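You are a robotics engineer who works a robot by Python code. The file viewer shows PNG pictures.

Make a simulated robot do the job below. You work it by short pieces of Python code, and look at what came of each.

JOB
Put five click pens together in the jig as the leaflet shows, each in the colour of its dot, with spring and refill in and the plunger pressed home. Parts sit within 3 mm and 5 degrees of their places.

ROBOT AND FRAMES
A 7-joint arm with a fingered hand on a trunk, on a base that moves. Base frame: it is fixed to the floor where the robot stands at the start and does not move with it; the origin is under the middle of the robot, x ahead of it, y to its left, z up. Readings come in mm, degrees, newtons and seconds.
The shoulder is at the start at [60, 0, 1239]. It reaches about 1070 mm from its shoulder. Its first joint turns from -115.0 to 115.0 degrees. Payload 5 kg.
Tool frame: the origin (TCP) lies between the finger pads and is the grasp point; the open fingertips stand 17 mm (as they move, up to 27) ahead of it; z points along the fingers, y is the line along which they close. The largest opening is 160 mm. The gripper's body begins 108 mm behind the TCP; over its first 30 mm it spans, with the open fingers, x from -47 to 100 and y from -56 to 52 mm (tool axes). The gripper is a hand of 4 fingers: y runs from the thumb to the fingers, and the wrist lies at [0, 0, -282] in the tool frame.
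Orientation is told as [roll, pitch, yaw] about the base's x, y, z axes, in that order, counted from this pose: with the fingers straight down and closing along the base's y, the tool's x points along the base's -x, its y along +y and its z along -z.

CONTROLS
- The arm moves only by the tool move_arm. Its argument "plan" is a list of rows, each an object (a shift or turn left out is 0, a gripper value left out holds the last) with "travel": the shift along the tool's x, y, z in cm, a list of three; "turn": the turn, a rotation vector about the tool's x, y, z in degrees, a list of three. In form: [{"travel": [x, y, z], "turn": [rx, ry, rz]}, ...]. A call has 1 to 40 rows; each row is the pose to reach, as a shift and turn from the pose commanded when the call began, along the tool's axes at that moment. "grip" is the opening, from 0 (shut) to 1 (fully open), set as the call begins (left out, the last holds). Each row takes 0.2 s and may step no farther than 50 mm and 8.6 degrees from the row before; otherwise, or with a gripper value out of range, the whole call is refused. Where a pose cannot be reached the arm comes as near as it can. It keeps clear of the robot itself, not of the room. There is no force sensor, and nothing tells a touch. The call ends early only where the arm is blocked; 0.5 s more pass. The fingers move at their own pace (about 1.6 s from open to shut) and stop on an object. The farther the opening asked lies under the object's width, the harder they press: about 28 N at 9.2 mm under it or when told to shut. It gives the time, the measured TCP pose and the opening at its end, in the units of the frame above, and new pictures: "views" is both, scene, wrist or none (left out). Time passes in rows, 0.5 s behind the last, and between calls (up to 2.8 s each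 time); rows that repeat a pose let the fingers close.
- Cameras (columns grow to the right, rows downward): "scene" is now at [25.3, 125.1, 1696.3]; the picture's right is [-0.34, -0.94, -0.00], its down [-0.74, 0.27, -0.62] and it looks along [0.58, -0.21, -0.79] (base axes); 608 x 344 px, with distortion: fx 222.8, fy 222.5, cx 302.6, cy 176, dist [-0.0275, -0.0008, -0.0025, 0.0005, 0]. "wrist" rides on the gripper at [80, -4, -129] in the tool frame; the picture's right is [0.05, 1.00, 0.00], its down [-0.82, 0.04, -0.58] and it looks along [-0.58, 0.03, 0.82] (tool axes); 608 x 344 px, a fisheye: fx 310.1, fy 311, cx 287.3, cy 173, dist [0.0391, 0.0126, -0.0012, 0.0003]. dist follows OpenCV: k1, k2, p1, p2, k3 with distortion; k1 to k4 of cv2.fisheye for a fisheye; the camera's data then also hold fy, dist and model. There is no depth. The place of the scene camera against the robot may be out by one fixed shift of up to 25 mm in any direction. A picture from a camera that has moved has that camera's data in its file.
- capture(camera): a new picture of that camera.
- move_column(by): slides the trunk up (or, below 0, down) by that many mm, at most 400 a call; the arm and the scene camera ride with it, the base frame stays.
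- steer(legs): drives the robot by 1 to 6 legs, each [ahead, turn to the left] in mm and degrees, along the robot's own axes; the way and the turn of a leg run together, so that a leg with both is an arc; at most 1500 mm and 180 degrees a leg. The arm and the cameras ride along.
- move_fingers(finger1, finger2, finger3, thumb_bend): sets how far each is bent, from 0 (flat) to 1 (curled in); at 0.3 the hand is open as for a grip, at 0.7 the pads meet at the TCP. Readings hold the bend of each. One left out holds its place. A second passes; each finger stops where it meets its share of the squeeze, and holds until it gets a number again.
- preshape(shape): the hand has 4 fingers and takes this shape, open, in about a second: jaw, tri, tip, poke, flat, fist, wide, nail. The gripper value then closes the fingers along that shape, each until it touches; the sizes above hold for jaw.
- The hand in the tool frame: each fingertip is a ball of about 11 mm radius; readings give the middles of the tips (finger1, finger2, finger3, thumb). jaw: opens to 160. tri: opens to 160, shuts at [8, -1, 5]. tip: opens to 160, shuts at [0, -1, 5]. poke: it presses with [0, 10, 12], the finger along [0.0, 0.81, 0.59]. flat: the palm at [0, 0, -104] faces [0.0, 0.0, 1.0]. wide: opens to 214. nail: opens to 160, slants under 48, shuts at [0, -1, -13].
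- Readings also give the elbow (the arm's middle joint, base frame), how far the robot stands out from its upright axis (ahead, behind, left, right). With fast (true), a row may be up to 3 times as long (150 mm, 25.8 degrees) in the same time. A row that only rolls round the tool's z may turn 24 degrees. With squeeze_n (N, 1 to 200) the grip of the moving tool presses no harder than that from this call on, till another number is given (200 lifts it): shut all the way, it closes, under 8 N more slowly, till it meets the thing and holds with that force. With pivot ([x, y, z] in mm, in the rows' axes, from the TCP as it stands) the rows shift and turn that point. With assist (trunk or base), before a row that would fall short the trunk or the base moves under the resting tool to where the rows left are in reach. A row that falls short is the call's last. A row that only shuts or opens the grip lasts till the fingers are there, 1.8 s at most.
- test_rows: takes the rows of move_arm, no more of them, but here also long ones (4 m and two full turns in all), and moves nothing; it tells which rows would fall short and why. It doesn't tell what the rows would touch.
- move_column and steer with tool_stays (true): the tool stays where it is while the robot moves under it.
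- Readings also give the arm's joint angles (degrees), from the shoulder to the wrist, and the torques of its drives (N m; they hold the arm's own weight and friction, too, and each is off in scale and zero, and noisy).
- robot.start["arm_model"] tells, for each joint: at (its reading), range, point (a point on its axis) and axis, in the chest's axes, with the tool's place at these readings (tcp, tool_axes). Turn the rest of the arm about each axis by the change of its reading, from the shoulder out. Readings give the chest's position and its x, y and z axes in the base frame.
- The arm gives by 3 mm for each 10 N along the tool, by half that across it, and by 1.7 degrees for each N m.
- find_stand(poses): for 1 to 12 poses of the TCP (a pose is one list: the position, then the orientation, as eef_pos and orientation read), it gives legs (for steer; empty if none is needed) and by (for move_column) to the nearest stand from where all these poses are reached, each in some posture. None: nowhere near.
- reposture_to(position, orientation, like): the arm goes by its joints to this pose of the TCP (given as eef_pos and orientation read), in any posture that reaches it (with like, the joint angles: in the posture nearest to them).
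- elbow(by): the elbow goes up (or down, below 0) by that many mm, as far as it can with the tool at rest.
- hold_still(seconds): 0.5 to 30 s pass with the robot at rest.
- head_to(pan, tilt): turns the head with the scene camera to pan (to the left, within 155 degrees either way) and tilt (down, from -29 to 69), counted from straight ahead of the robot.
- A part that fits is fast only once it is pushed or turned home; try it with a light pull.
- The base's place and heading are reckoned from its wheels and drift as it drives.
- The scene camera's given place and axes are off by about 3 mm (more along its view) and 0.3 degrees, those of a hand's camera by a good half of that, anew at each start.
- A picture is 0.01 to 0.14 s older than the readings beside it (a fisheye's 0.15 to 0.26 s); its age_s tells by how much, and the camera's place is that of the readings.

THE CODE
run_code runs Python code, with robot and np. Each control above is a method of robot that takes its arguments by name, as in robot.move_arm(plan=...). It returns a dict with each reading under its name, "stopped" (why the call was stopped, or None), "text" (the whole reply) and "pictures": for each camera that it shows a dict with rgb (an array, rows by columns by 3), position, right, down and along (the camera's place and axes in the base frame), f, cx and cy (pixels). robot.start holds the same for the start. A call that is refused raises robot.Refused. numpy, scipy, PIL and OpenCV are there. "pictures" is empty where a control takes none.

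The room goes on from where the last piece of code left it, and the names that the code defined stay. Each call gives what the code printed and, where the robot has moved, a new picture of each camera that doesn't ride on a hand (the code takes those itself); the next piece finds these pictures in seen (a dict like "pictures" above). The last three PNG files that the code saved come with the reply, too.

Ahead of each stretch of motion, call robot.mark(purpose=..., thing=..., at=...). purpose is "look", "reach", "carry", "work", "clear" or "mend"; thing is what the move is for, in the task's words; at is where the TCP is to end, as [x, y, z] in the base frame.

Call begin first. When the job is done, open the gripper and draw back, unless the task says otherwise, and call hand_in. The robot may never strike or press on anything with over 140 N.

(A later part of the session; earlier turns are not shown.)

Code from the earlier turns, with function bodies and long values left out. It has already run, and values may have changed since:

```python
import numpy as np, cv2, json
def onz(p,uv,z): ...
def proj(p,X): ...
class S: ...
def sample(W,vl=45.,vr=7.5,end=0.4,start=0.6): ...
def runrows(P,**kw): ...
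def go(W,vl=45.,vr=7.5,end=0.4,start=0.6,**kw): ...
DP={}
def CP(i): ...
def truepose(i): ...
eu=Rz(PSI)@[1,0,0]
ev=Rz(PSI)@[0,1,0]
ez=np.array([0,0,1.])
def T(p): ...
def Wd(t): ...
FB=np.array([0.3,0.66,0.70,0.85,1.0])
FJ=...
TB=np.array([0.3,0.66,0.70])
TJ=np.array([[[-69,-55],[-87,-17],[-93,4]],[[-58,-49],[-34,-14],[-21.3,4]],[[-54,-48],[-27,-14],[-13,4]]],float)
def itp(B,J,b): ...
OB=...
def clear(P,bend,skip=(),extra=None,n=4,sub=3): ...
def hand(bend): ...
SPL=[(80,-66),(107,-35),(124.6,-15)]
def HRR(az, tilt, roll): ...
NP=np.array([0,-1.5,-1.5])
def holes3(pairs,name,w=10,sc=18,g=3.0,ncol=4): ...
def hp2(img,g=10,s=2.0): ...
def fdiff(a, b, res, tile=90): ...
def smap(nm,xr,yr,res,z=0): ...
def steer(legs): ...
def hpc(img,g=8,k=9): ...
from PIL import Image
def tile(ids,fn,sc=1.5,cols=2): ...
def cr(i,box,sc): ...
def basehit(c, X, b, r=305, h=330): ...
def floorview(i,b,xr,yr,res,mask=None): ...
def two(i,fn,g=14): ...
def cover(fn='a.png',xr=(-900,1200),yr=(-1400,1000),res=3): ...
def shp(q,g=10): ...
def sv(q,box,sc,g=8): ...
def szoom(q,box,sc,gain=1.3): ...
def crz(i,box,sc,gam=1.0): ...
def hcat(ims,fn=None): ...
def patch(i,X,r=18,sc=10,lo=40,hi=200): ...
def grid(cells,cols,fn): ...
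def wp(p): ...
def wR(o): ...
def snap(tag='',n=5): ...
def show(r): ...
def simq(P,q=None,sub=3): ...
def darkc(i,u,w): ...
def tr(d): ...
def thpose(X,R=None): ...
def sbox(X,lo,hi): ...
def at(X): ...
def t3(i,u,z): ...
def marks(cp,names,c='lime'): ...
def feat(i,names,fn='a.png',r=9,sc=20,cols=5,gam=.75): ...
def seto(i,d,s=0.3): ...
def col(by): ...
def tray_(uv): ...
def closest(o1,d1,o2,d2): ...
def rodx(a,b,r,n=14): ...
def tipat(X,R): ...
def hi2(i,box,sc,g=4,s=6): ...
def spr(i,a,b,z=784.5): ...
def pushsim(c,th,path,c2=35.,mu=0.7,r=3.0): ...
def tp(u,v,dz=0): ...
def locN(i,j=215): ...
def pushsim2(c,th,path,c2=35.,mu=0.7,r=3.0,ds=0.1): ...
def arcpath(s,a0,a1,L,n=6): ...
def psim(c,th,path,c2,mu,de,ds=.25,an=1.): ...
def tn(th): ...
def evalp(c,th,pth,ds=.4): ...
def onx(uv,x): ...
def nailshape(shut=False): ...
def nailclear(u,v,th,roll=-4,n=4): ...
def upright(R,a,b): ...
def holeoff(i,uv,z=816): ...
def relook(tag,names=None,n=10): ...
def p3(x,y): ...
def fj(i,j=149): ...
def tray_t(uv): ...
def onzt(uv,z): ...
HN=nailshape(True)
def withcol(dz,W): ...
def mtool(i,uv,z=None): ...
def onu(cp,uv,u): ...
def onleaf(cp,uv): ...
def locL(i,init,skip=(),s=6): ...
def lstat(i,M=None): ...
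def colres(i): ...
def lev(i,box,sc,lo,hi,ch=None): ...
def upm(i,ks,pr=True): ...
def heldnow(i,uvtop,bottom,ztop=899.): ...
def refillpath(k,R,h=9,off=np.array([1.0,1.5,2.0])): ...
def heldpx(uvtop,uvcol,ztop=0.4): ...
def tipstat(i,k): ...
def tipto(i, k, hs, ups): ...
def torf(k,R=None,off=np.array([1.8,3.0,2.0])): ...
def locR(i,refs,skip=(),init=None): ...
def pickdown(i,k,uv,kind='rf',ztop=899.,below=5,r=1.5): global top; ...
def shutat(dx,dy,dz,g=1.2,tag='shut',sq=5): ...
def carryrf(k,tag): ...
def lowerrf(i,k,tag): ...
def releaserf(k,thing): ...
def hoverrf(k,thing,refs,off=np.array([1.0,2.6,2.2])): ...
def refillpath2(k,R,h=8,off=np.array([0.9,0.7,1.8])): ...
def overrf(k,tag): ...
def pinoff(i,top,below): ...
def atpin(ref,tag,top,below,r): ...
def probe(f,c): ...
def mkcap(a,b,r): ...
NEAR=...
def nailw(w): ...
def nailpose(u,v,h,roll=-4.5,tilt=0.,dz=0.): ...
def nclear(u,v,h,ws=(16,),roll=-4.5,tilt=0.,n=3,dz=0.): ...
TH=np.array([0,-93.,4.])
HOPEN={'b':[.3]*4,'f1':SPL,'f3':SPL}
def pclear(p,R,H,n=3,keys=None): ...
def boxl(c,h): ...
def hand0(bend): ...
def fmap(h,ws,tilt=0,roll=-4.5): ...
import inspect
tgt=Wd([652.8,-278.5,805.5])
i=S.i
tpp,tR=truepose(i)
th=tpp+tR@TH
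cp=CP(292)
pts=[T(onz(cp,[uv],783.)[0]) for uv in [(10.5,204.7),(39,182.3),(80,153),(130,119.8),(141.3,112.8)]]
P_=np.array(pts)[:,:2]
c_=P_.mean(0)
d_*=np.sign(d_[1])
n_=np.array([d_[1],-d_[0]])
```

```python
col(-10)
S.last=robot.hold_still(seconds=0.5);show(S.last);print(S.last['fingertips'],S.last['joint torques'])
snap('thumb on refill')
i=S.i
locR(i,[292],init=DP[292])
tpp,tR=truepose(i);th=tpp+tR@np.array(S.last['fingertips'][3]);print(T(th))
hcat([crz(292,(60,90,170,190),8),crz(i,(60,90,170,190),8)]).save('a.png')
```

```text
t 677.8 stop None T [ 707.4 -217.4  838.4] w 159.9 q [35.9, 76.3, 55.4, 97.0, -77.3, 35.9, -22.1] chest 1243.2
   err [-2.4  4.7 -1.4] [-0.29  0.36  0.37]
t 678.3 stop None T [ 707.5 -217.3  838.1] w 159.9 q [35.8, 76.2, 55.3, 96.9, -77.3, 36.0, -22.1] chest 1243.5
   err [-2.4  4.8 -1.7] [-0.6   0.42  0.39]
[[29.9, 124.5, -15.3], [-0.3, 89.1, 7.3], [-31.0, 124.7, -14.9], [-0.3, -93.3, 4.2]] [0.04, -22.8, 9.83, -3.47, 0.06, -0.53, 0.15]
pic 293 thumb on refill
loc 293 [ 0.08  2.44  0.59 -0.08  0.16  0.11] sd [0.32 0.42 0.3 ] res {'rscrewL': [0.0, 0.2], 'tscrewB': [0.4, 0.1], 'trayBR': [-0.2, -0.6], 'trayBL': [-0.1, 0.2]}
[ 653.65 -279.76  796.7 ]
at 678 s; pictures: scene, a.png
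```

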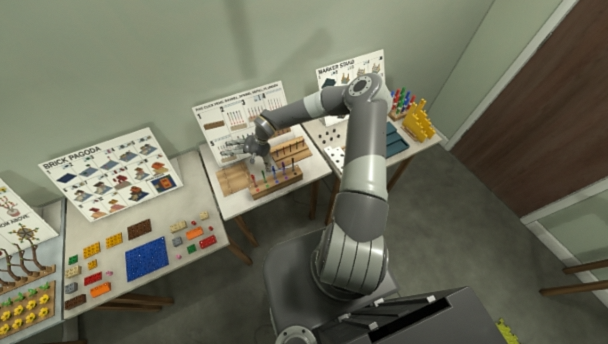

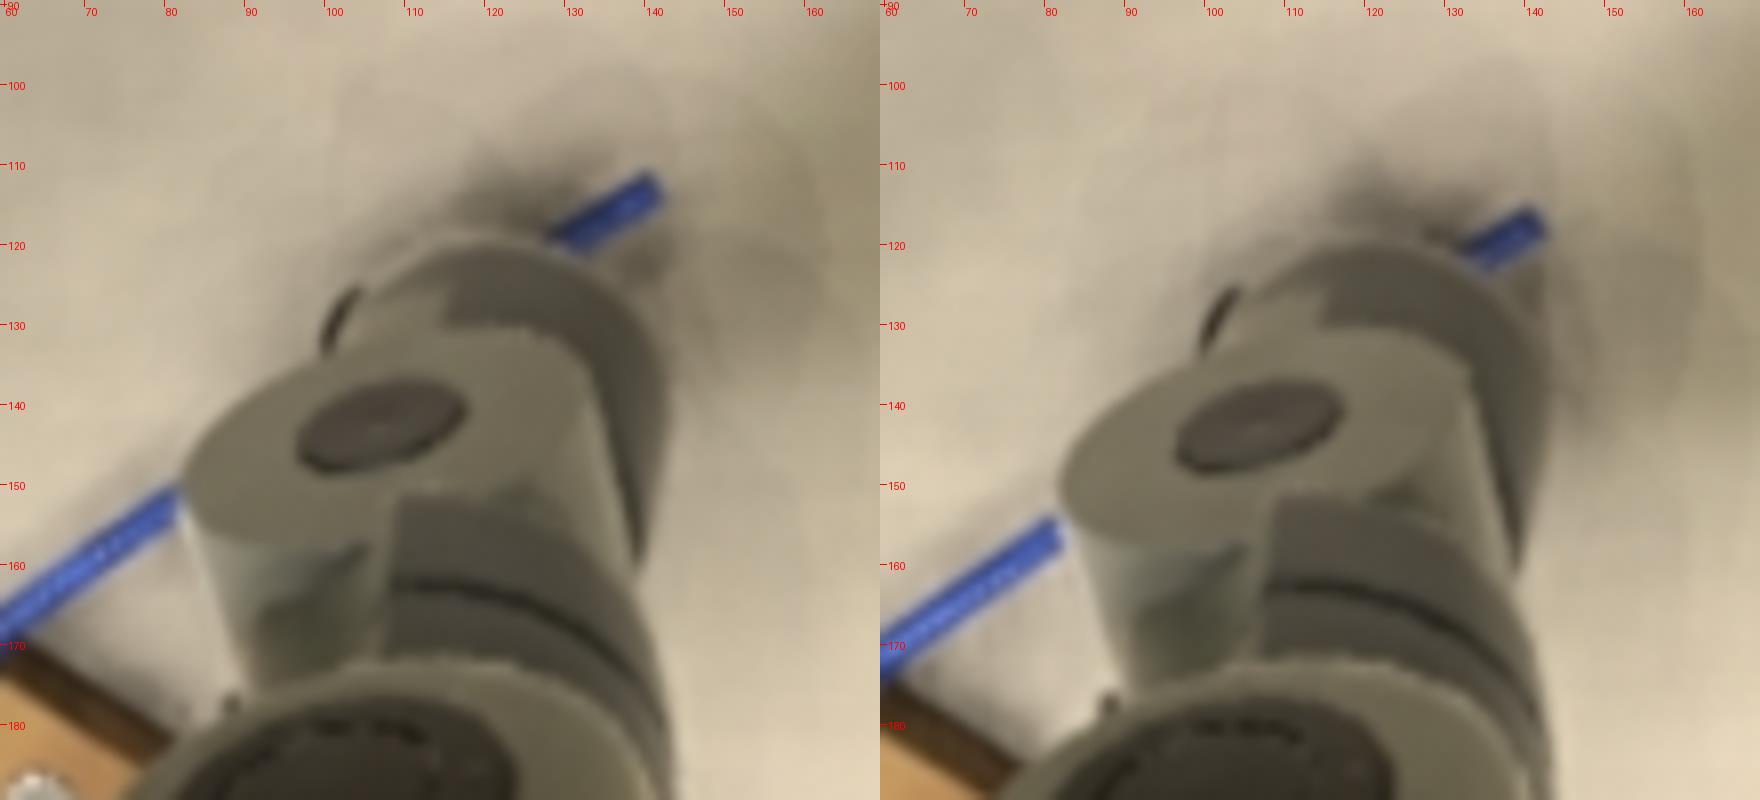

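```python
dd=np.cos(np.radians(75.5))*eu+np.sin(np.radians(75.5))*ev
runrows([(S.p+dd*s,S.R) for s in (3,8,14,20,24)])
S.last=robot.hold_still(seconds=0.5);show(S.last);print(S.last['fingertips'],S.last['joint torques'])
snap('drag half')
i=S.i
locR(i,[293],init=DP[293])
tpp,tR=truepose(i);th=tpp+tR@np.array(S.last['fingertips'][3]);print(T(th))
hcat([crz(293,(0,90,170,230),5),crz(i,(0,90,170,230),5)]).save('a.png')
```

```text
t 679.8 stop None T [ 714.  -195.9  836. ] w 159.8 q [32.6, 76.3, 54.7, 95.6, -77.5, 35.5, -19.5] chest 1243.4
   err [-1.5  3.  -3.8] [-0.6   0.42  0.19]
t 680.3 stop None T [ 714.2 -195.5  836.5] w 159.9 q [32.8, 76.4, 54.8, 95.8, -77.6, 35.2, -19.5] chest 1243.5
   err [-1.4  3.4 -3.3] [-0.2   0.32  0.17]
[[29.9, 124.5, -15.3], [-0.3, 89.1, 7.3], [-31.0, 124.7, -14.9], [0.6, -90.3, 4.2]] [0.17, -23.66, 10.95, -2.31, 0.13, -0.59, 0.02]
pic 294 drag half
loc 294 [ 0.07  1.22  0.13 -0.02  0.15  0.17] sd [0.33 0.45 0.28] res {'rscrewL': [0.1, 0.2], 'tscrewB': [0.6, -0.3], 'trayBR': [-0.7, -0.2], 'trayBL': [-0.1, 0.3]}
[ 661.39 -254.55  795.09]
at 680 s; pictures: scene, a.png
```

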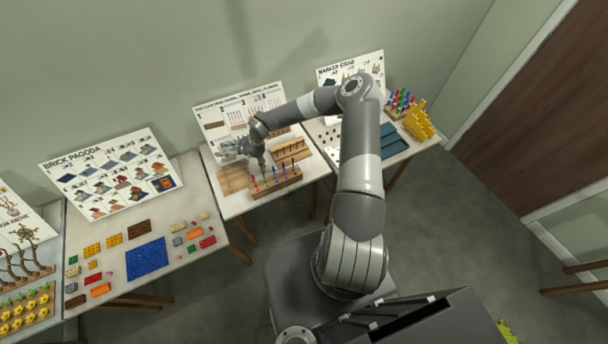

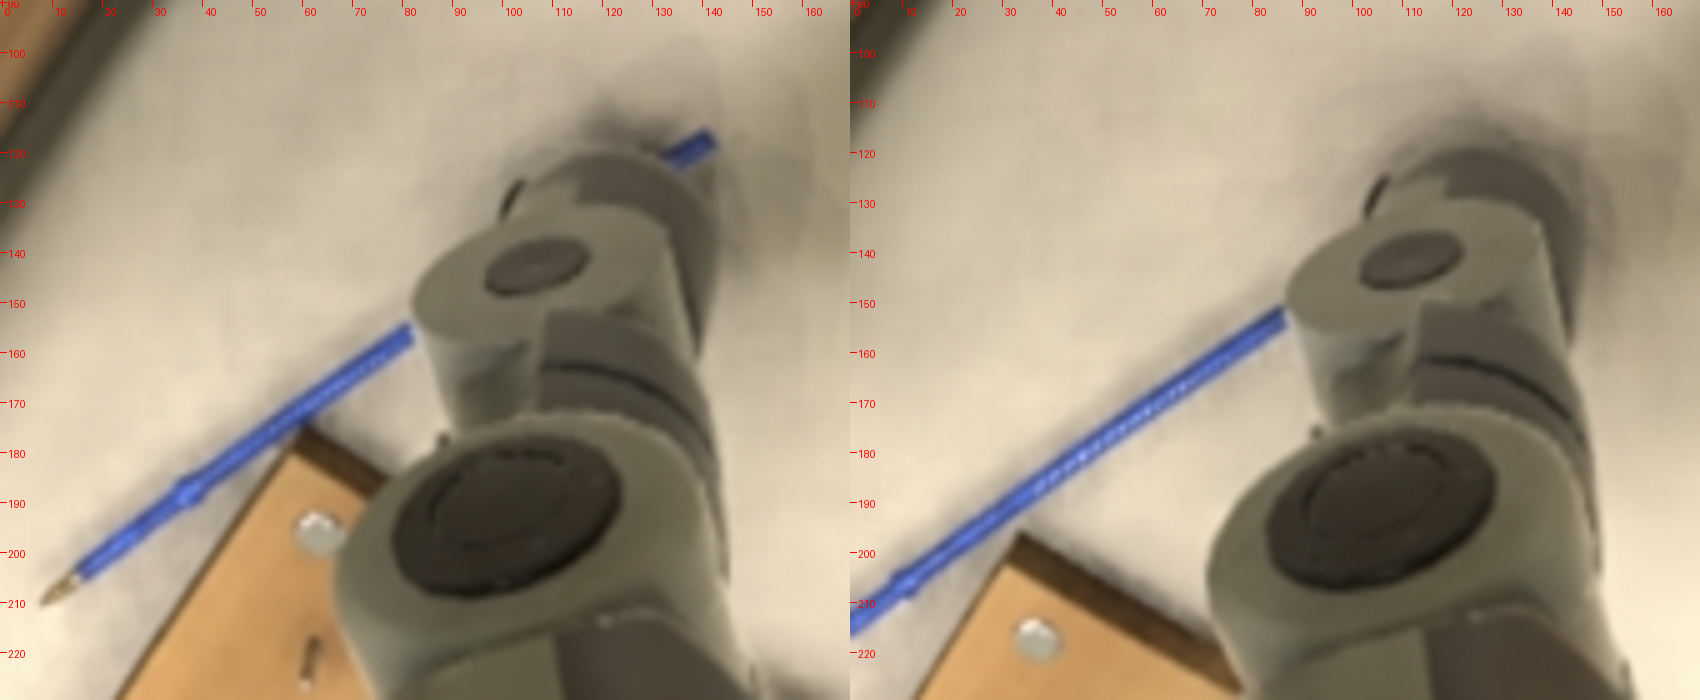

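```python
cp=CP(294)
pts=[T(onz(cp,[uv],783.)[0]) for uv in [(11,206),(45,181),(86,153)]]
print(np.round(pts,1))
print(NEAR); print(SPL); print(list(OB.keys()))
Image.fromarray(S.pics[294]['rgb']).resize((1824,1032),Image.BICUBIC).save('a.png')
```

```text
[[ 631.4 -342.1  783. ]
 [ 641.  -311.5  783. ]
 [ 651.  -279.6  783. ]]
['jig', 'tray', 'rib1', 'rib2', 'rack1', 'rack2', 'rack3', 'leaflet', 'pl0', 'pl1', 'pl2', 'pl3', 'pl4', 'bar0', 'bar1', 'bar2', 'bar3', 'bar4', 'peg0', 'peg1', 'peg2', 'peg3', 'peg4']
[(80, -66), (107, -35), (124.6, -15)]
['table', 'jig', 'tray', 'rack1', 'rack2', 'rack3', 'pl0', 'pl1', 'pl2', 'pl3', 'pl4', 'bar2', 'bar4', 'bar0', 'bar3', 'bar1', 'leaflet', 'ntable', 'plate1', 'plate2', 'plate3', 'railB', 'railF', 'spine', 'teal', 'teal2', 'teal3', 'knob00', 'knob01', 'knob02', 'knob10', 'knob11', 'knob12', 'sign', 'rib1', 'rib2', 'peg0', 'peg1', 'peg2', 'peg3', 'peg4']
at 680 s; pictures: a.png
```

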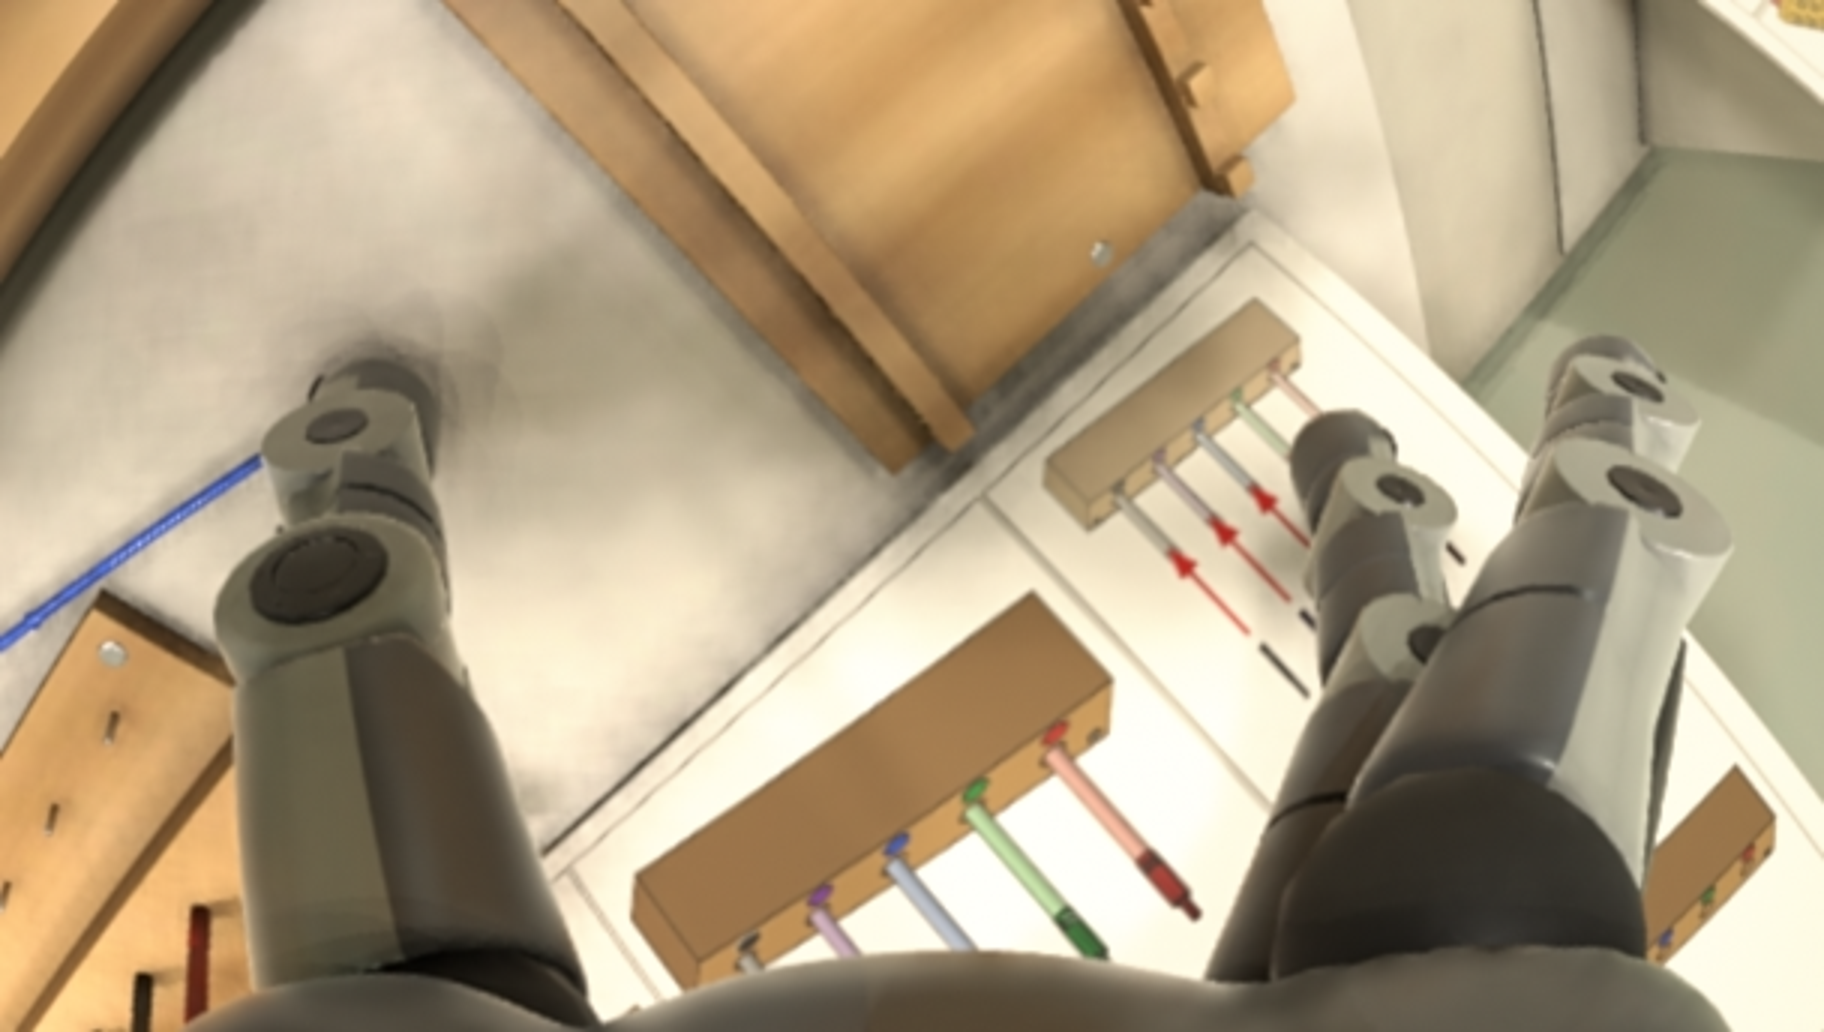

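```python
for i,p in enumerate(S.pics):
    t=p.get('tips')
    if t is not None and t[1][2]<-8 and abs(t[1][1])<45: print(i,p.get('tag'),t[1],t[3])
print(NP,HOPEN,HN)
crz(294,(85,105,165,175),16,0.8).save('a.png')
```

```text
32 scoop shape [-0.2, -9.6, -10.0] [0.0, -36.0, -1.1]
33 scoop shape [-0.2, -9.6, -10.0] [-0.4, -32.6, -4.8]
34 scoop shape [-0.2, -9.6, -10.0] [-0.5, -61.2, 0.2]
35 scoop shape [-0.3, -11.9, -14.2] [0.0, -55.7, 0.9]
36 scoop shape [-0.3, -11.9, -14.2] [0.0, -46.7, -0.6]
37 dropped low hover [-0.3, -11.9, -14.2] [0.7, -39.3, -5.5]
38 dropped low hover [-0.3, -11.9, -14.2] [0.0, -48.7, -1.5]
39 around dropped [-0.3, -11.9, -14.2] [-0.1, -44.0, -4.1]
40 dropped closed [-0.7, -10.9, -13.5] [0.3, -39.7, -3.9]
41 dropped lifted [0.1, -11.0, -13.0] [-0.7, -37.6, -3.9]
42 black over front slot [0.1, -11.0, -13.0] [-0.7, -37.6, -3.9]
43 black laid [-0.3, -12.2, -14.6] [-0.5, -50.2, -2.1]
44 hover black 2 [-0.3, -12.2, -14.6] [-0.2, -49.3, -2.3]
45 black closed 3 [-0.3, -12.2, -14.6] [0.0, -40.1, -2.2]
46 black closed 3b [-0.1, -11.6, -13.4] [0.0, -40.1, -2.2]
47 black lifted 3 [-0.6, -12.3, -13.2] [-0.3, -39.0, -2.1]
48 black over hole 2 [-0.6, -12.3, -13.2] [-0.5, -34.0, -2.3]
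54 nail over floor [0.2, 21.3, -11.1] [0.0, -28.7, -13.8]
55 nail low [0.3, 20.1, -12.1] [0.0, -23.4, -13.9]
56 nail shut [-0.3, 9.9, -12.8] [0.2, -16.2, -15.3]
57 nail lifted [-0.3, 9.5, -12.4] [-0.4, -15.0, -14.9]
58 nail lifted rest [-0.8, 10.0, -12.3] [-0.1, -14.7, -14.0]
59 nail trunk up [-0.8, 10.0, -12.3] [-0.1, -14.7, -14.0]
60 nail upright [-0.2, 9.0, -12.2] [-0.1, -14.7, -14.0]
61 back at table [-0.2, 9.0, -12.2] [-0.1, -14.7, -14.0]
62 black at hole [0.0, 10.3, -11.9] [-0.1, -14.7, -14.0]
63 black in [0.0, 10.3, -11.9] [-0.1, -14.7, -14.0]
64 black released [0.1, 13.8, -11.8] [0.1, -16.9, -14.8]
65 hover red [0.1, 13.8, -11.8] [0.1, -16.9, -14.8]
66 at red [0.1, 13.8, -11.8] [0.0, -15.8, -14.9]
67 at red 2 [0.1, 13.8, -11.8] [0.0, -15.8, -14.9]
68 red rolled [0.1, 13.8, -11.8] [0.2, -17.4, -13.9]
69 at red 3 [0.4, 17.0, -11.8] [-0.3, -19.3, -15.7]
70 red shut [0.1, 10.4, -12.3] [0.6, -14.5, -14.8]
71 red lifted [0.1, 10.4, -12.3] [-0.3, -15.1, -13.9]
72 red at hole [0.0, 9.4, -11.8] [-0.3, -15.1, -13.9]
73 red in [0.0, 9.4, -11.8] [-0.3, -15.1, -13.9]
74 red released [-0.3, 16.4, -11.8] [0.2, -18.9, -14.8]
75 hover purple [0.0, 18.2, -12.7] [0.2, -18.9, -14.8]
76 at purple [0.0, 18.2, -12.7] [0.2, -18.9, -14.8]
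77 purple shut [0.3, 9.9, -11.8] [0.4, -14.8, -14.4]
78 purple lifted [-0.1, 10.0, -10.7] [0.4, -14.8, -14.4]
79 purple at hole [-0.1, 10.0, -10.7] [-0.4, -13.3, -15.3]
80 purple in [-0.1, 10.0, -10.7] [-0.4, -13.3, -15.3]
81 purple released [-0.5, 13.3, -10.9] [0.6, -15.3, -14.1]
82 hover green [-0.1, 15.2, -12.2] [0.6, -15.3, -14.1]
83 at green [-0.1, 15.2, -12.2] [-0.3, -16.5, -14.4]
84 green shut [-0.6, 11.0, -11.8] [0.7, -15.0, -13.9]
85 green lifted [-0.6, 11.0, -11.8] [0.7, -15.0, -13.9]
86 green at hole [-0.6, 11.0, -11.8] [-0.1, -13.3, -14.5]
87 green in [-0.6, 11.0, -11.8] [-0.1, -13.3, -14.5]
88 green released [0.2, 13.7, -11.8] [-0.1, -17.5, -12.9]
147 nail over spring [-0.1, 19.2, -10.7] [0.0, -21.7, -13.6]
148 nails at spring [-0.1, 19.2, -10.7] [0.2, -20.8, -14.2]
149 nails shut [1.1, 5.3, -12.8] [0.1, -12.4, -15.4]
150 nails lifted [0.5, 5.3, -12.0] [0.1, -12.4, -15.4]
151 level over purple [-0.2, 5.3, -13.2] [0.1, -12.4, -15.4]
152 before black [-0.2, 5.3, -13.2] [0.1, -12.4, -15.4]
153 probe black [-0.2, 5.3, -13.2] [0.1, -12.4, -15.4]
154 over black [-0.2, 5.3, -13.2] [0.1, -12.4, -15.4]
155 over black 2 [-0.2, 5.3, -13.2] [0.1, -12.4, -15.4]
156 over black 3 [-0.2, 5.3, -13.2] [0.1, -12.4, -15.4]
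157 in black [-0.2, 5.3, -13.2] [0.1, -12.4, -15.4]
158 in black 2 [-0.2, 5.3, -13.2] [0.1, -12.4, -15.4]
159 black released [-0.2, 15.7, -12.3] [-0.6, -18.7, -13.4]
160 over fallen [0.0, 17.7, -12.3] [0.5, -19.7, -13.4]
161 nails at fallen [0.0, 17.7, -12.3] [0.5, -19.7, -13.4]
162 nails down [0.0, 17.7, -12.3] [-0.4, -20.1, -15.2]
163 nails shut 2 [-0.5, 8.4, -11.0] [0.4, -12.3, -13.9]
164 nails lifted 2 [-0.5, 8.4, -11.0] [0.4, -12.3, -13.9]
165 level over purple 2 [0.2, 7.2, -11.1] [-0.2, -12.4, -13.5]
166 search [0.2, 7.2, -11.1] [-0.2, -12.4, -13.5]
235 nails over spring [0.0, 18.7, -12.2] [0.6, -20.5, -14.7]
236 above spring [0.0, 18.7, -12.2] [0.6, -20.5, -14.7]
237 nails down [0.0, 18.7, -12.2] [0.6, -20.5, -14.7]
238 nails shut 3 [-0.2, 7.2, -12.1] [-0.8, -12.8, -14.5]
239 nails shut 3b [-0.2, 7.2, -12.1] [-0.8, -12.8, -14.5]
240 nails shut 3c [-0.2, 4.8, -13.1] [-0.8, -12.8, -14.5]
241 nails lifted 3 [0.4, 4.3, -12.4] [0.0, -12.8, -13.9]
242 level over purple 3 [0.0, 4.1, -13.5] [-0.2, -11.5, -14.6]
243 over purple 3b [0.0, 4.1, -13.5] [-0.2, -11.5, -14.6]
244 over purple 3c [0.0, 4.1, -13.5] [-0.2, -11.5, -14.6]
245 over purple 3d [0.0, 4.1, -13.5] [-0.2, -11.5, -14.6]
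246 in purple a [0.0, 4.1, -13.5] [-0.2, -11.5, -14.6]
247 in purple b [0.0, 4.1, -13.5] [-0.1, -12.5, -14.2]
248 in purple b avg [0.0, 4.1, -13.5] [-0.1, -12.5, -14.2]
249 purple spring released [0.2, 15.7, -11.2] [-0.1, -17.5, -14.7]
[ 0.  -1.5 -1.5] {'b': [0.3, 0.3, 0.3, 0.3], 'f1': [(80, -66), (107, -35), (124.6, -15)], 'f3': [(80, -66), (107, -35), (124.6, -15)]} {'b': [0.3, 0.3, 0.3, 0.3], 'f1': [(77, -62), (99, -28), (112, -4.5)], 'f3': [(77, -62), (99, -28), (112, -4.5)], 'f2': [(58, -52), (31, -19), (6, -12)], 'th': [(-65, -50), (-37, -17), (-12.4, -15)]}
at 680 s; pictures: a.png
```

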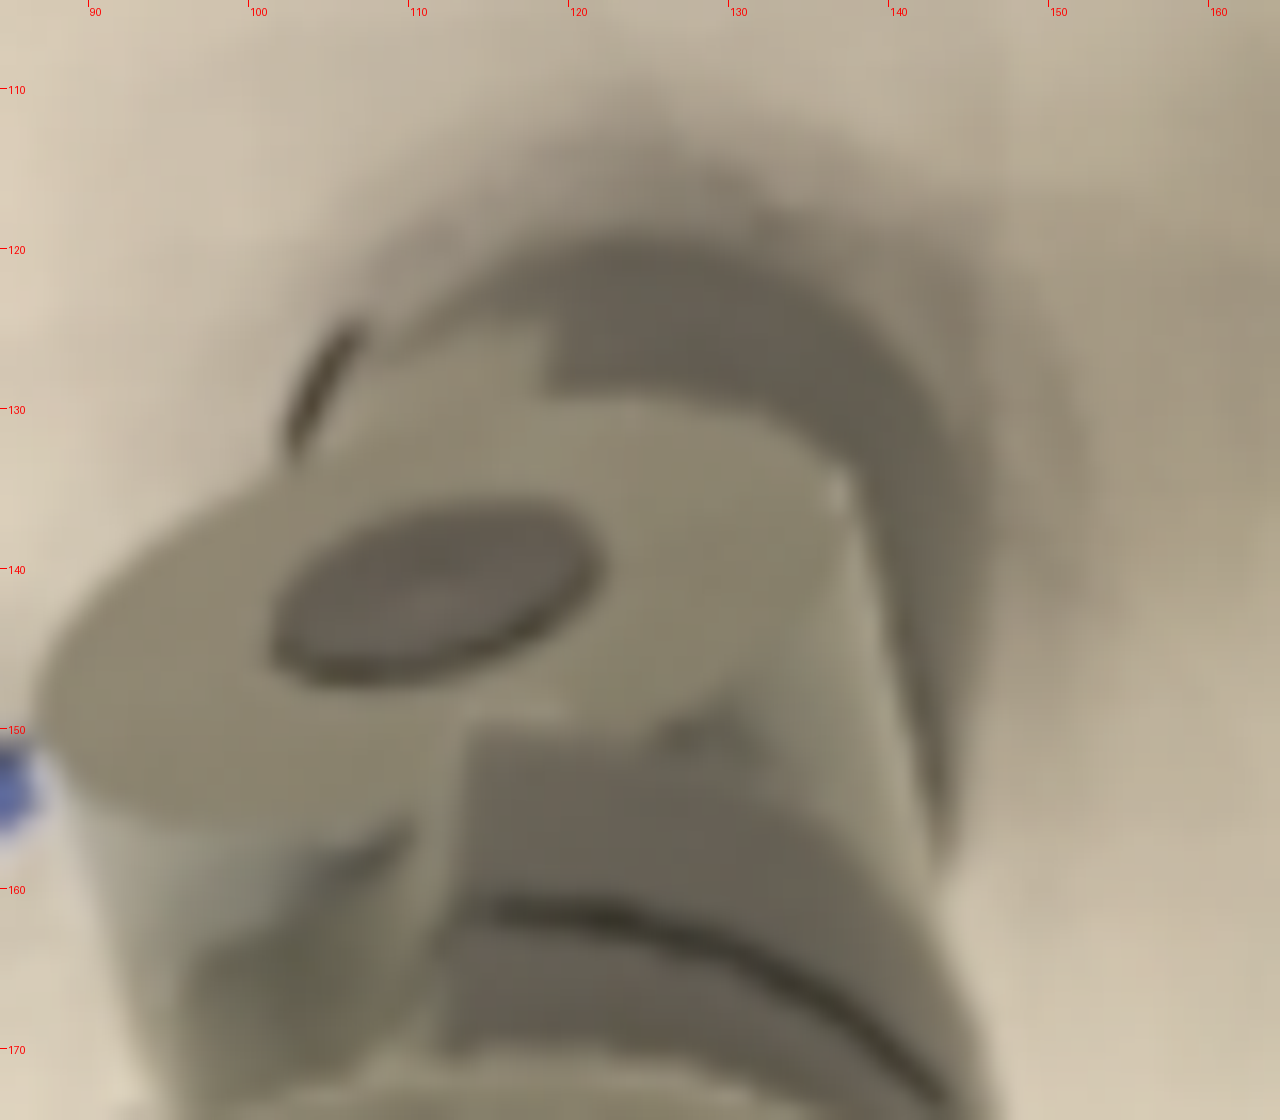

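```python
grid([crz(i,(215,110,355,220),6,0.7) for i in (236,240,241,249)],2).save('a.png') if 'n' in inspect.signature(grid).parameters or True else None
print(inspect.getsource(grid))
```

```text
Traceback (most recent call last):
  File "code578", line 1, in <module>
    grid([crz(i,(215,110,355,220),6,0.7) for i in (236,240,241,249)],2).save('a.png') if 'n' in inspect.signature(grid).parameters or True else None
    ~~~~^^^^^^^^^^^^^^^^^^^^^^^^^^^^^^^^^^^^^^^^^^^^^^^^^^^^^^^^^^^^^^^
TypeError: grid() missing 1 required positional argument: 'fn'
at 680 s; pictures: none, as the robot has not moved
```

```python
def g2(ims,n):
    w,h=ims[0].size;m=(len(ims)+n-1)//n;o=Image.new('RGB',(w*n,h*m))
    for k,im in enumerate(ims): o.paste(im,(k%n*w,k//n*h))
    return o
g2([crz(i,(215,110,355,220),6,0.7) for i in (236,240,241,249)],2).save('a.png')
```

```text
at 680 s; pictures: a.png
```

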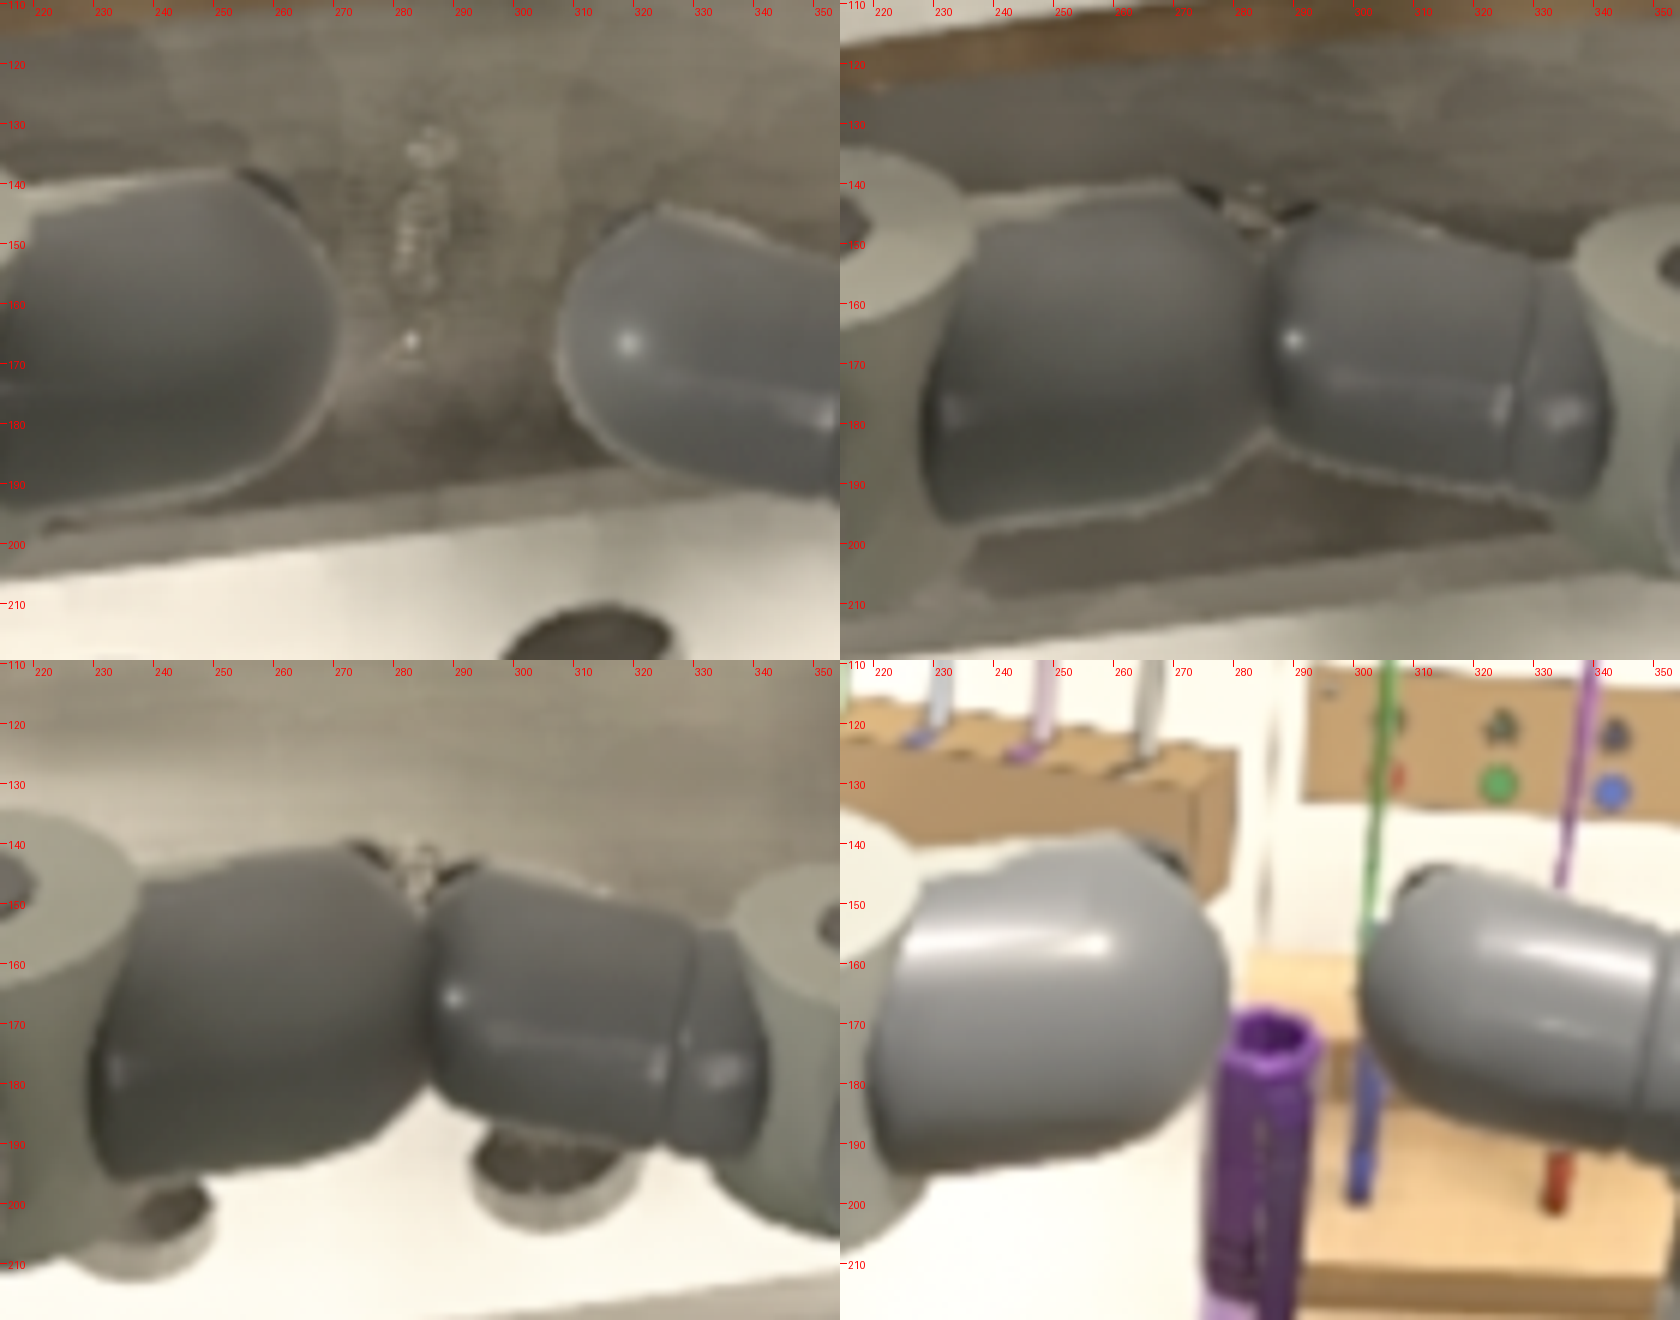

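```python
for b in (0,0.1,0.15,0.2,0.3):
    C,N=hand([.7,.7,.7,b]);m=[k for k,n in enumerate(N) if n.startswith('th')]
    t=[k for k in m if N[k]=='thtip'];print(b,C[t[0]].round(1),C[t[-1]].round(1))
for h in (130,134,138,142):
  for tilt in (0,6,12):
    print(h,tilt,nclear(657,-260,h,(40,16,0),tilt=tilt))
```

```text
0 [  0. -87. -17.  14.] [  0.  -93.    4.   12.5]
0.1 [  0. -87. -17.  14.] [  0.  -93.    4.   12.5]
0.15 [  0. -87. -17.  14.] [  0.  -93.    4.   12.5]
0.2 [  0. -87. -17.  14.] [  0.  -93.    4.   12.5]
0.3 [  0. -87. -17.  14.] [  0.  -93.    4.   12.5]
130 0 [(-9.2, 'jig', 'thprox'), (-5.1, 'rib1', 'f1tip'), (0.1, 'tray', 'f1tip')]
130 6 [(-5.7, 'jig', 'thprox'), (-3.3, 'rib1', 'f1tip'), (3.2, 'tray', 'f1tip')]
130 12 [(-2.3, 'jig', 'thprox'), (-0.9, 'rib1', 'f1tip'), (1.0, 'leaflet', 'f3tip')]
134 0 [(-5.5, 'jig', 'thprox'), (-1.0, 'rib1', 'f1tip'), (-0.4, 'bar0', 'cam')]
134 6 [(-1.8, 'jig', 'thprox'), (-0.2, 'rib1', 'f1tip'), (2.2, 'tray', 'f3tip')]
134 12 [(0.5, 'tray', 'f3tip'), (1.3, 'rib1', 'f1tip'), (1.9, 'jig', 'thprox')]
138 0 [(-1.6, 'jig', 'thprox'), (0.1, 'tray', 'f1tip'), (1.2, 'bar0', 'cam')]
138 6 [(-2.4, 'tray', 'f3tip'), (2.4, 'jig', 'thprox'), (3.3, 'rib1', 'f1tip')]
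138 12 [(-5.2, 'tray', 'f3tip'), (1.4, 'rib1', 'f3tip'), (6.4, 'jig', 'thprox')]
142 0 [(-0.4, 'rib1', 'f3tip'), (0.1, 'tray', 'f1tip'), (0.9, 'bar1', 'cam')]
142 6 [(-3.1, 'tray', 'f3tip'), (-0.8, 'rib1', 'f3tip'), (4.4, 'bar1', 'cam')]
142 12 [(-6.2, 'tray', 'f3tip'), (-2.5, 'rib1', 'f3tip'), (11.0, 'jig', 'thprox')]
at 680 s; pictures: none, as the robot has not moved
```

```python
robot.mark(purpose='mend',thing='fallen blue refill',at=[float(x) for x in (np.array(S.last['eef_pos'])+[10,-10,22])])
go([(S.p+ez*12,S.R),(S.p+ez*24+eu*7-ev*12,S.R)])
r=robot.move_fingers(finger1=0.5,finger2=0.5,finger3=0.5,thumb_bend=0.0);S.last=r;print(r['fingertips'],r['bend'])
S.last=robot.hold_still(seconds=0.5);show(S.last);print(S.last['fingertips'],S.last['bend'],S.last['joint torques'])
snap('thumb flat')
i=S.i
locR(i,[294,291],init=DP[294])
tpp,tR=truepose(i);th=tpp+tR@np.array(S.last['fingertips'][3]);print(T(th))
Image.fromarray(S.pics[i]['rgb']).resize((1824,1032),Image.BICUBIC).save('a.png')
```

```text
t 681.2 stop None T [ 720.2 -206.8  861.6] w 159.4 q [34.8, 75.0, 57.0, 95.6, -74.9, 37.8, -23.7] chest 1243.4
   err [-2.5  3.9 -2.2] [0.02 0.31 0.26]
[[29.4, 85.8, 9.2], [0.6, 69.9, 9.4], [-29.6, 86.7, 9.9], [0.5, -111.5, -8.1]] [0.32, 0.4, 0.32, 0.0]
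t 682.9 stop None T [ 720.2 -206.8  861.3] w 177.6 q [34.8, 75.0, 57.0, 95.6, -75.0, 37.8, -23.6] chest 1243.5
   err [-2.5  3.9 -2.5] [0.02 0.31 0.26]
[[29.4, 77.0, 9.9], [0.2, 63.1, 9.1], [-30.3, 77.3, 10.1], [0.5, -111.5, -8.1]] [0.36, 0.44, 0.36, 0.31] [0.41, -24.24, 12.38, -3.97, 0.2, -0.67, 0.19]
pic 295 thumb flat
loc 295 [-0.05  1.93  0.05  0.05  0.02 -0.1 ] sd [0.69 0.47 0.85] res {'tscrewB': [0.5, 0.2], 'trayBR': [-0.2, -0.2], 'trayBL': [-0.2, -0.0]}
[ 653.09 -284.54  820.57]
at 683 s; pictures: scene, a.png
```

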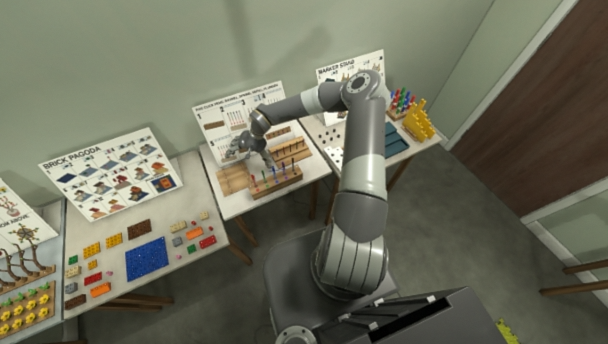

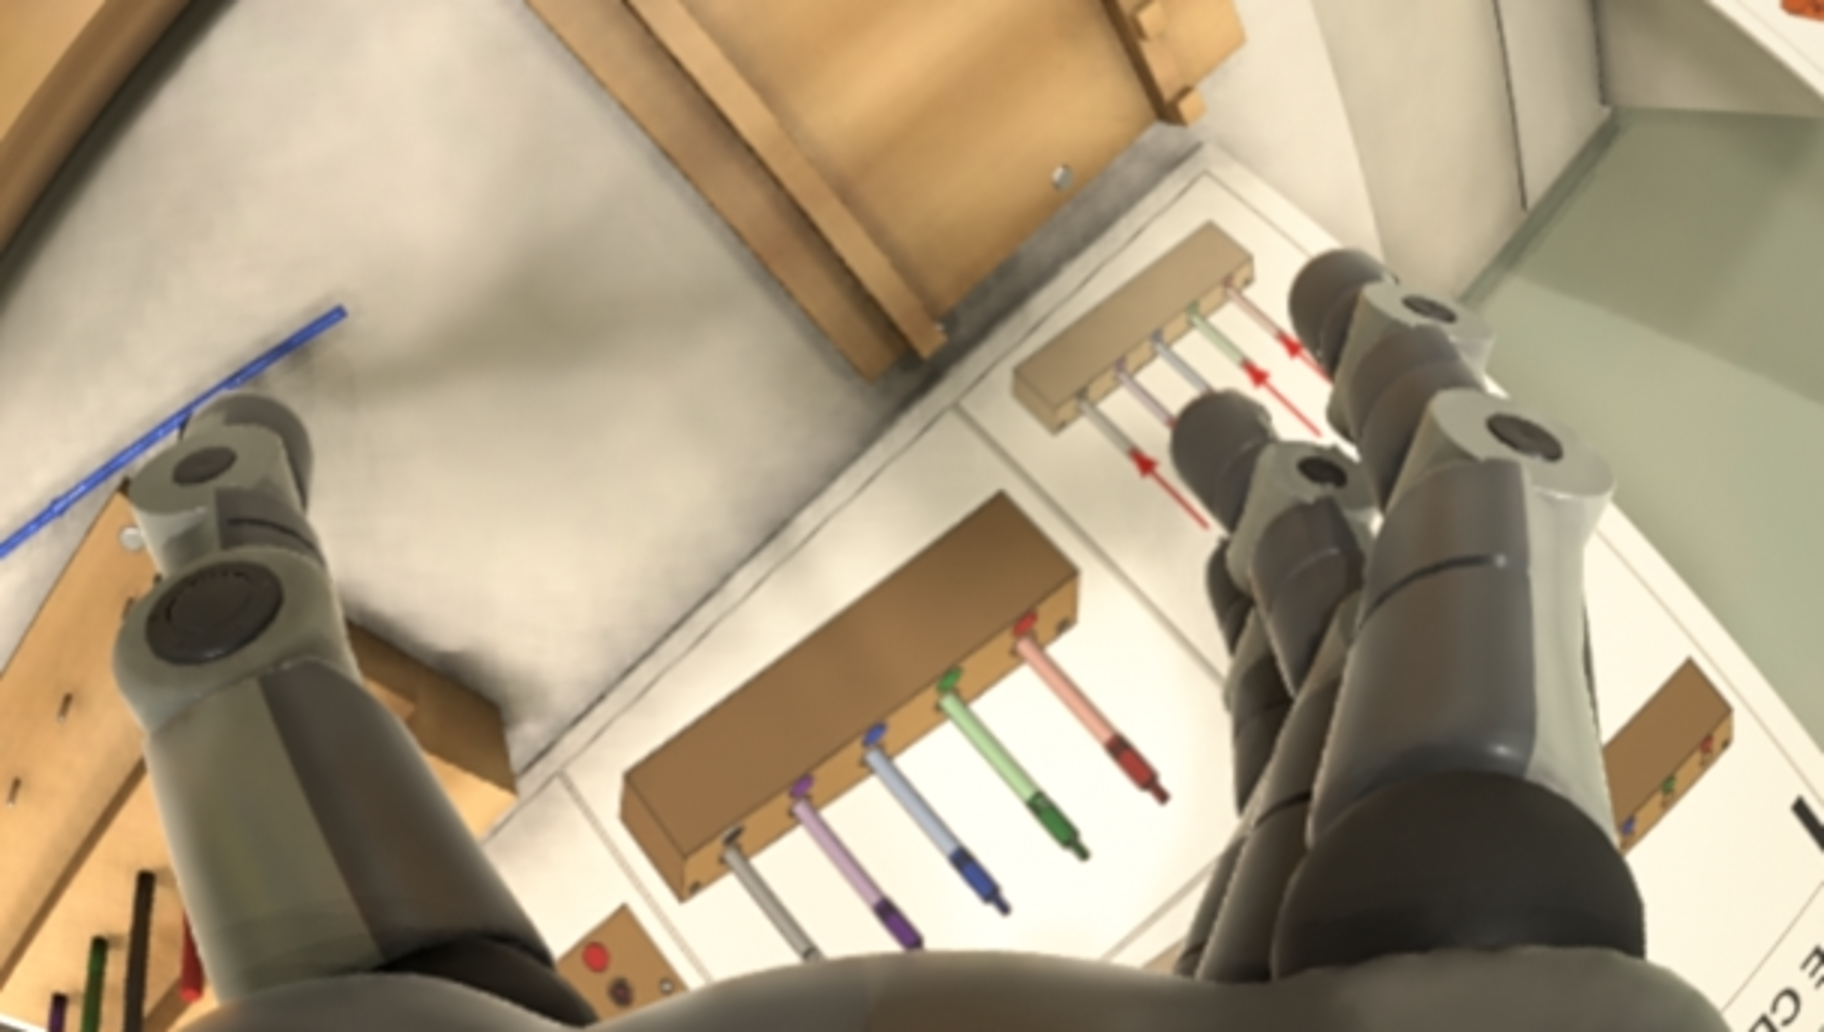

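```python
J=np.array(itp(TB,TJ,0.3),float);b0=np.array([-38,-110.]);a=np.radians(10);Rm=np.array([[np.cos(a),-np.sin(a)],[np.sin(a),np.cos(a)]])
TF=[tuple((b0+Rm@(j-b0)).round(1)) for j in J];print(J,TF);print(FB,[np.round(f[-1]) for f in FJ])
cp=CP(295)
pts=[T(onz(cp,[uv],783.)[0]) for uv in [(19.5,169),(45,150),(85,124),(114.5,103.5)]];print(np.round(pts,1))
P_=np.array(pts)[:,:2];c_=P_.mean(0);d_=np.linalg.svd(P_-c_)[2][0];d_*=np.sign(d_[1]);n_=np.array([d_[1],-d_[0]]);print(d_,(P_-c_)@n_)
TH2=np.array([0.5,-111.5,-8.1]);top_=P_[-1]
for fb in (0.7,0.85,1.0):
  Hh={'b':[fb,fb,fb,.3],'th':TF}
  for roll in (-8,-11):
    for az in (150,158):
      R=HRR(az,3,roll);o=[]
      for s in (-38,28):
        X=top_+d_*s;p=Wd([*X,796.5])-R@TH2;o.append(pclear(p,R,Hh,3))
      print(fb,roll,az,o)
```

```text
[[-69. -55.]
 [-87. -17.]
 [-93.   4.]] [(np.float64(-78.1), np.float64(-61.2)), (np.float64(-102.4), np.float64(-26.9)), (np.float64(-112.0), np.float64(-7.3))]
[0.3  0.66 0.7  0.85 1.  ] [array([91.,  6.]), array([19.,  6.]), array([11.,  6.]), array([-20., -17.]), array([-25., -52.])]
[[ 631.2 -340.5  783. ]
 [ 638.7 -317.1  783. ]
 [ 649.8 -285.3  783. ]
 [ 656.2 -262.5  783. ]]
[0.31 0.95] [-0.04 -0.18  0.6  -0.37]
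0.7 -8 150 [[(-0.5, 'rib1', 'f1tip'), (5.7, 'tray', 'f1tip'), (17.8, 'rack1', 'thtip')], [(-0.3, 'rib1', 'f3tip'), (2.6, 'leaflet', 'f3mid'), (3.0, 'tray', 'f3tip')]]
0.7 -8 158 [[(-1.9, 'rib1', 'f1tip'), (4.2, 'tray', 'f2tip'), (17.8, 'rack1', 'thtip')], [(2.6, 'tray', 'f3tip'), (11.5, 'rib1', 'f3tip'), (14.1, 'leaflet', 'f3mid')]]
0.7 -11 150 [[(5.5, 'rib1', 'f1tip'), (12.2, 'tray', 'f1tip'), (17.8, 'rack1', 'thtip')], [(4.1, 'rib1', 'f3tip'), (7.0, 'leaflet', 'f3mid'), (9.3, 'tray', 'f3tip')]]
0.7 -11 158 [[(4.6, 'rib1', 'f1tip'), (10.7, 'tray', 'f2tip'), (17.8, 'rack1', 'thtip')], [(9.1, 'tray', 'f3tip'), (13.8, 'rib1', 'f3tip'), (18.3, 'leaflet', 'f3tip')]]
0.85 -8 150 [[(17.8, 'rack1', 'thtip'), (23.6, 'rib1', 'f1mid'), (27.7, 'tray', 'f1tip')], [(14.6, 'rib1', 'f3tip'), (18.4, 'leaflet', 'f3prox'), (21.1, 'tray', 'f3tip')]]
0.85 -8 158 [[(17.8, 'rack1', 'thtip'), (21.8, 'rib1', 'f1mid'), (26.5, 'tray', 'f1tip')], [(13.5, 'rib1', 'f3tip'), (21.1, 'tray', 'f3tip'), (29.3, 'leaflet', 'f3mid')]]
0.85 -11 150 [[(17.8, 'rack1', 'thtip'), (29.6, 'rib1', 'f1mid'), (32.9, 'tray', 'f1tip')], [(19.3, 'rib1', 'f3tip'), (23.8, 'leaflet', 'f3prox'), (25.7, 'tray', 'f3tip')]]
0.85 -11 158 [[(17.8, 'rack1', 'thtip'), (27.9, 'rib1', 'f1mid'), (31.7, 'tray', 'f1tip')], [(18.1, 'rib1', 'f3tip'), (25.7, 'tray', 'f3tip'), (32.9, 'leaflet', 'f3mid')]]
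1.0 -8 150 [[(17.8, 'rack1', 'thtip'), (33.8, 'rack2', 'thtip'), (37.5, 'leaflet', 'f3prox')], [(19.9, 'leaflet', 'f3prox'), (33.3, 'rib1', 'f3mid'), (33.6, 'tray', 'thtip')]]
1.0 -8 158 [[(17.8, 'rack1', 'thtip'), (34.2, 'rack2', 'thtip'), (39.4, 'bar0', 'cam')], [(31.2, 'leaflet', 'f3prox'), (33.4, 'rib1', 'f3mid'), (33.5, 'tray', 'thtip')]]
1.0 -11 150 [[(17.8, 'rack1', 'thtip'), (33.8, 'rack2', 'thtip'), (40.0, 'peg0', 'thtip')], [(25.3, 'leaflet', 'f3prox'), (33.6, 'tray', 'thtip'), (38.6, 'rib1', 'f3mid')]]
1.0 -11 158 [[(17.8, 'rack1', 'thtip'), (34.2, 'rack2', 'thtip'), (37.0, 'bar0', 'cam')], [(33.6, 'tray', 'thtip'), (36.3, 'leaflet', 'f3prox'), (38.6, 'rib1', 'f3mid')]]
at 683 s; pictures: none, as the robot has not moved
```

```python
r=robot.move_fingers(finger1=0.9,finger2=0.9,finger3=0.9);S.last=r;print(r['fingertips'],r['bend'])
off=tpp-S.p;print(off)
Rg2=HRR(155,3,-8)
X=top_-d_*36
ptrue=Wd([*X,796.5+16])-Rg2@TH2
P=sample([(ptrue-off,Rg2)],vr=5)
clear(P,{'b':[.5,.5,.5,.3],'th':TF},skip=('table',))
clear(P,{'b':[.7,.7,.7,.3],'th':TF},skip=('table',))
print(S.off)
```

```text
[[30.4, 24.8, 9.5], [-0.6, 10.1, 0.6], [-29.5, 24.7, 9.2], [0.5, -113.5, -8.1]] [0.62, 0.71, 0.62, 0.27]
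[-2.19  5.88 -3.49]
5 rows; nearest: [(19.6, 'leaflet', 'f3tip', 4), (23.2, 'rib1', 'f3tip', 4), (26.4, 'rack1', 'thtip', 4), (29.9, 'tray', 'f3tip', 4)]
5 rows; nearest: [(20.6, 'rib1', 'f1tip', 4), (26.4, 'rack1', 'thtip', 4), (27.4, 'tray', 'f2tip', 4), (32.7, 'rack2', 'thtip', 4)]
[ 1.6  -0.57  2.43]
at 684 s; pictures: scene
```

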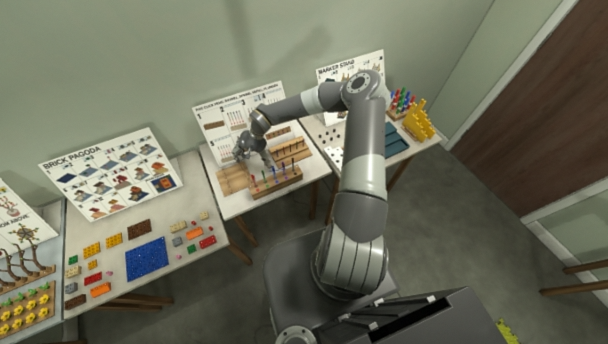

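```python
runrows(P)
S.last=robot.hold_still(seconds=0.5);show(S.last);print(S.last['fingertips'],S.last['bend'],S.last['joint torques'])
snap('pad over refill')
i=S.i
locR(i,[295,294,291],init=DP[295])
tpp,tR=truepose(i);th=tpp+tR@np.array(S.last['fingertips'][3]);print(T(th),proj(CP(i),th))
Image.fromarray(S.pics[i]['rgb']).resize((1824,1032),Image.BICUBIC).save('a.png')
```

```text
t 685.7 stop None T [ 708.5 -208.5  820. ] w 89.4 q [22.1, 74.7, 50.7, 85.7, -75.7, 54.4, -30.6] chest 1238.8
   err [-2.8  2.9 -3.5] [ 0.23 -0.18  0.09]
t 686.2 stop None T [ 708.7 -208.2  820. ] w 87.4 q [22.1, 74.7, 50.7, 85.7, -75.7, 54.4, -30.6] chest 1238.8
   err [-2.7  3.2 -3.5] [-0.03 -0.28  0.1 ]
[[30.3, -20.5, -25.1], [0.0, -21.4, -32.2], [-29.7, -19.6, -27.1], [-0.4, -116.8, -11.1]] [0.87, 0.9, 0.88, 0.26] [0.6, -26.71, 10.48, -5.46, 0.09, -0.27, 0.1]
pic 296 pad over refill
loc 296 [ 0.97  0.51  0.68  0.03 -0.01 -0.03] sd [1.17 1.56 1.57] res {'trayBL': [0.0, 0.0]}
[ 642.72 -302.92  814.33] [[ 71.71 156.59]]
at 686 s; pictures: scene, a.png
```

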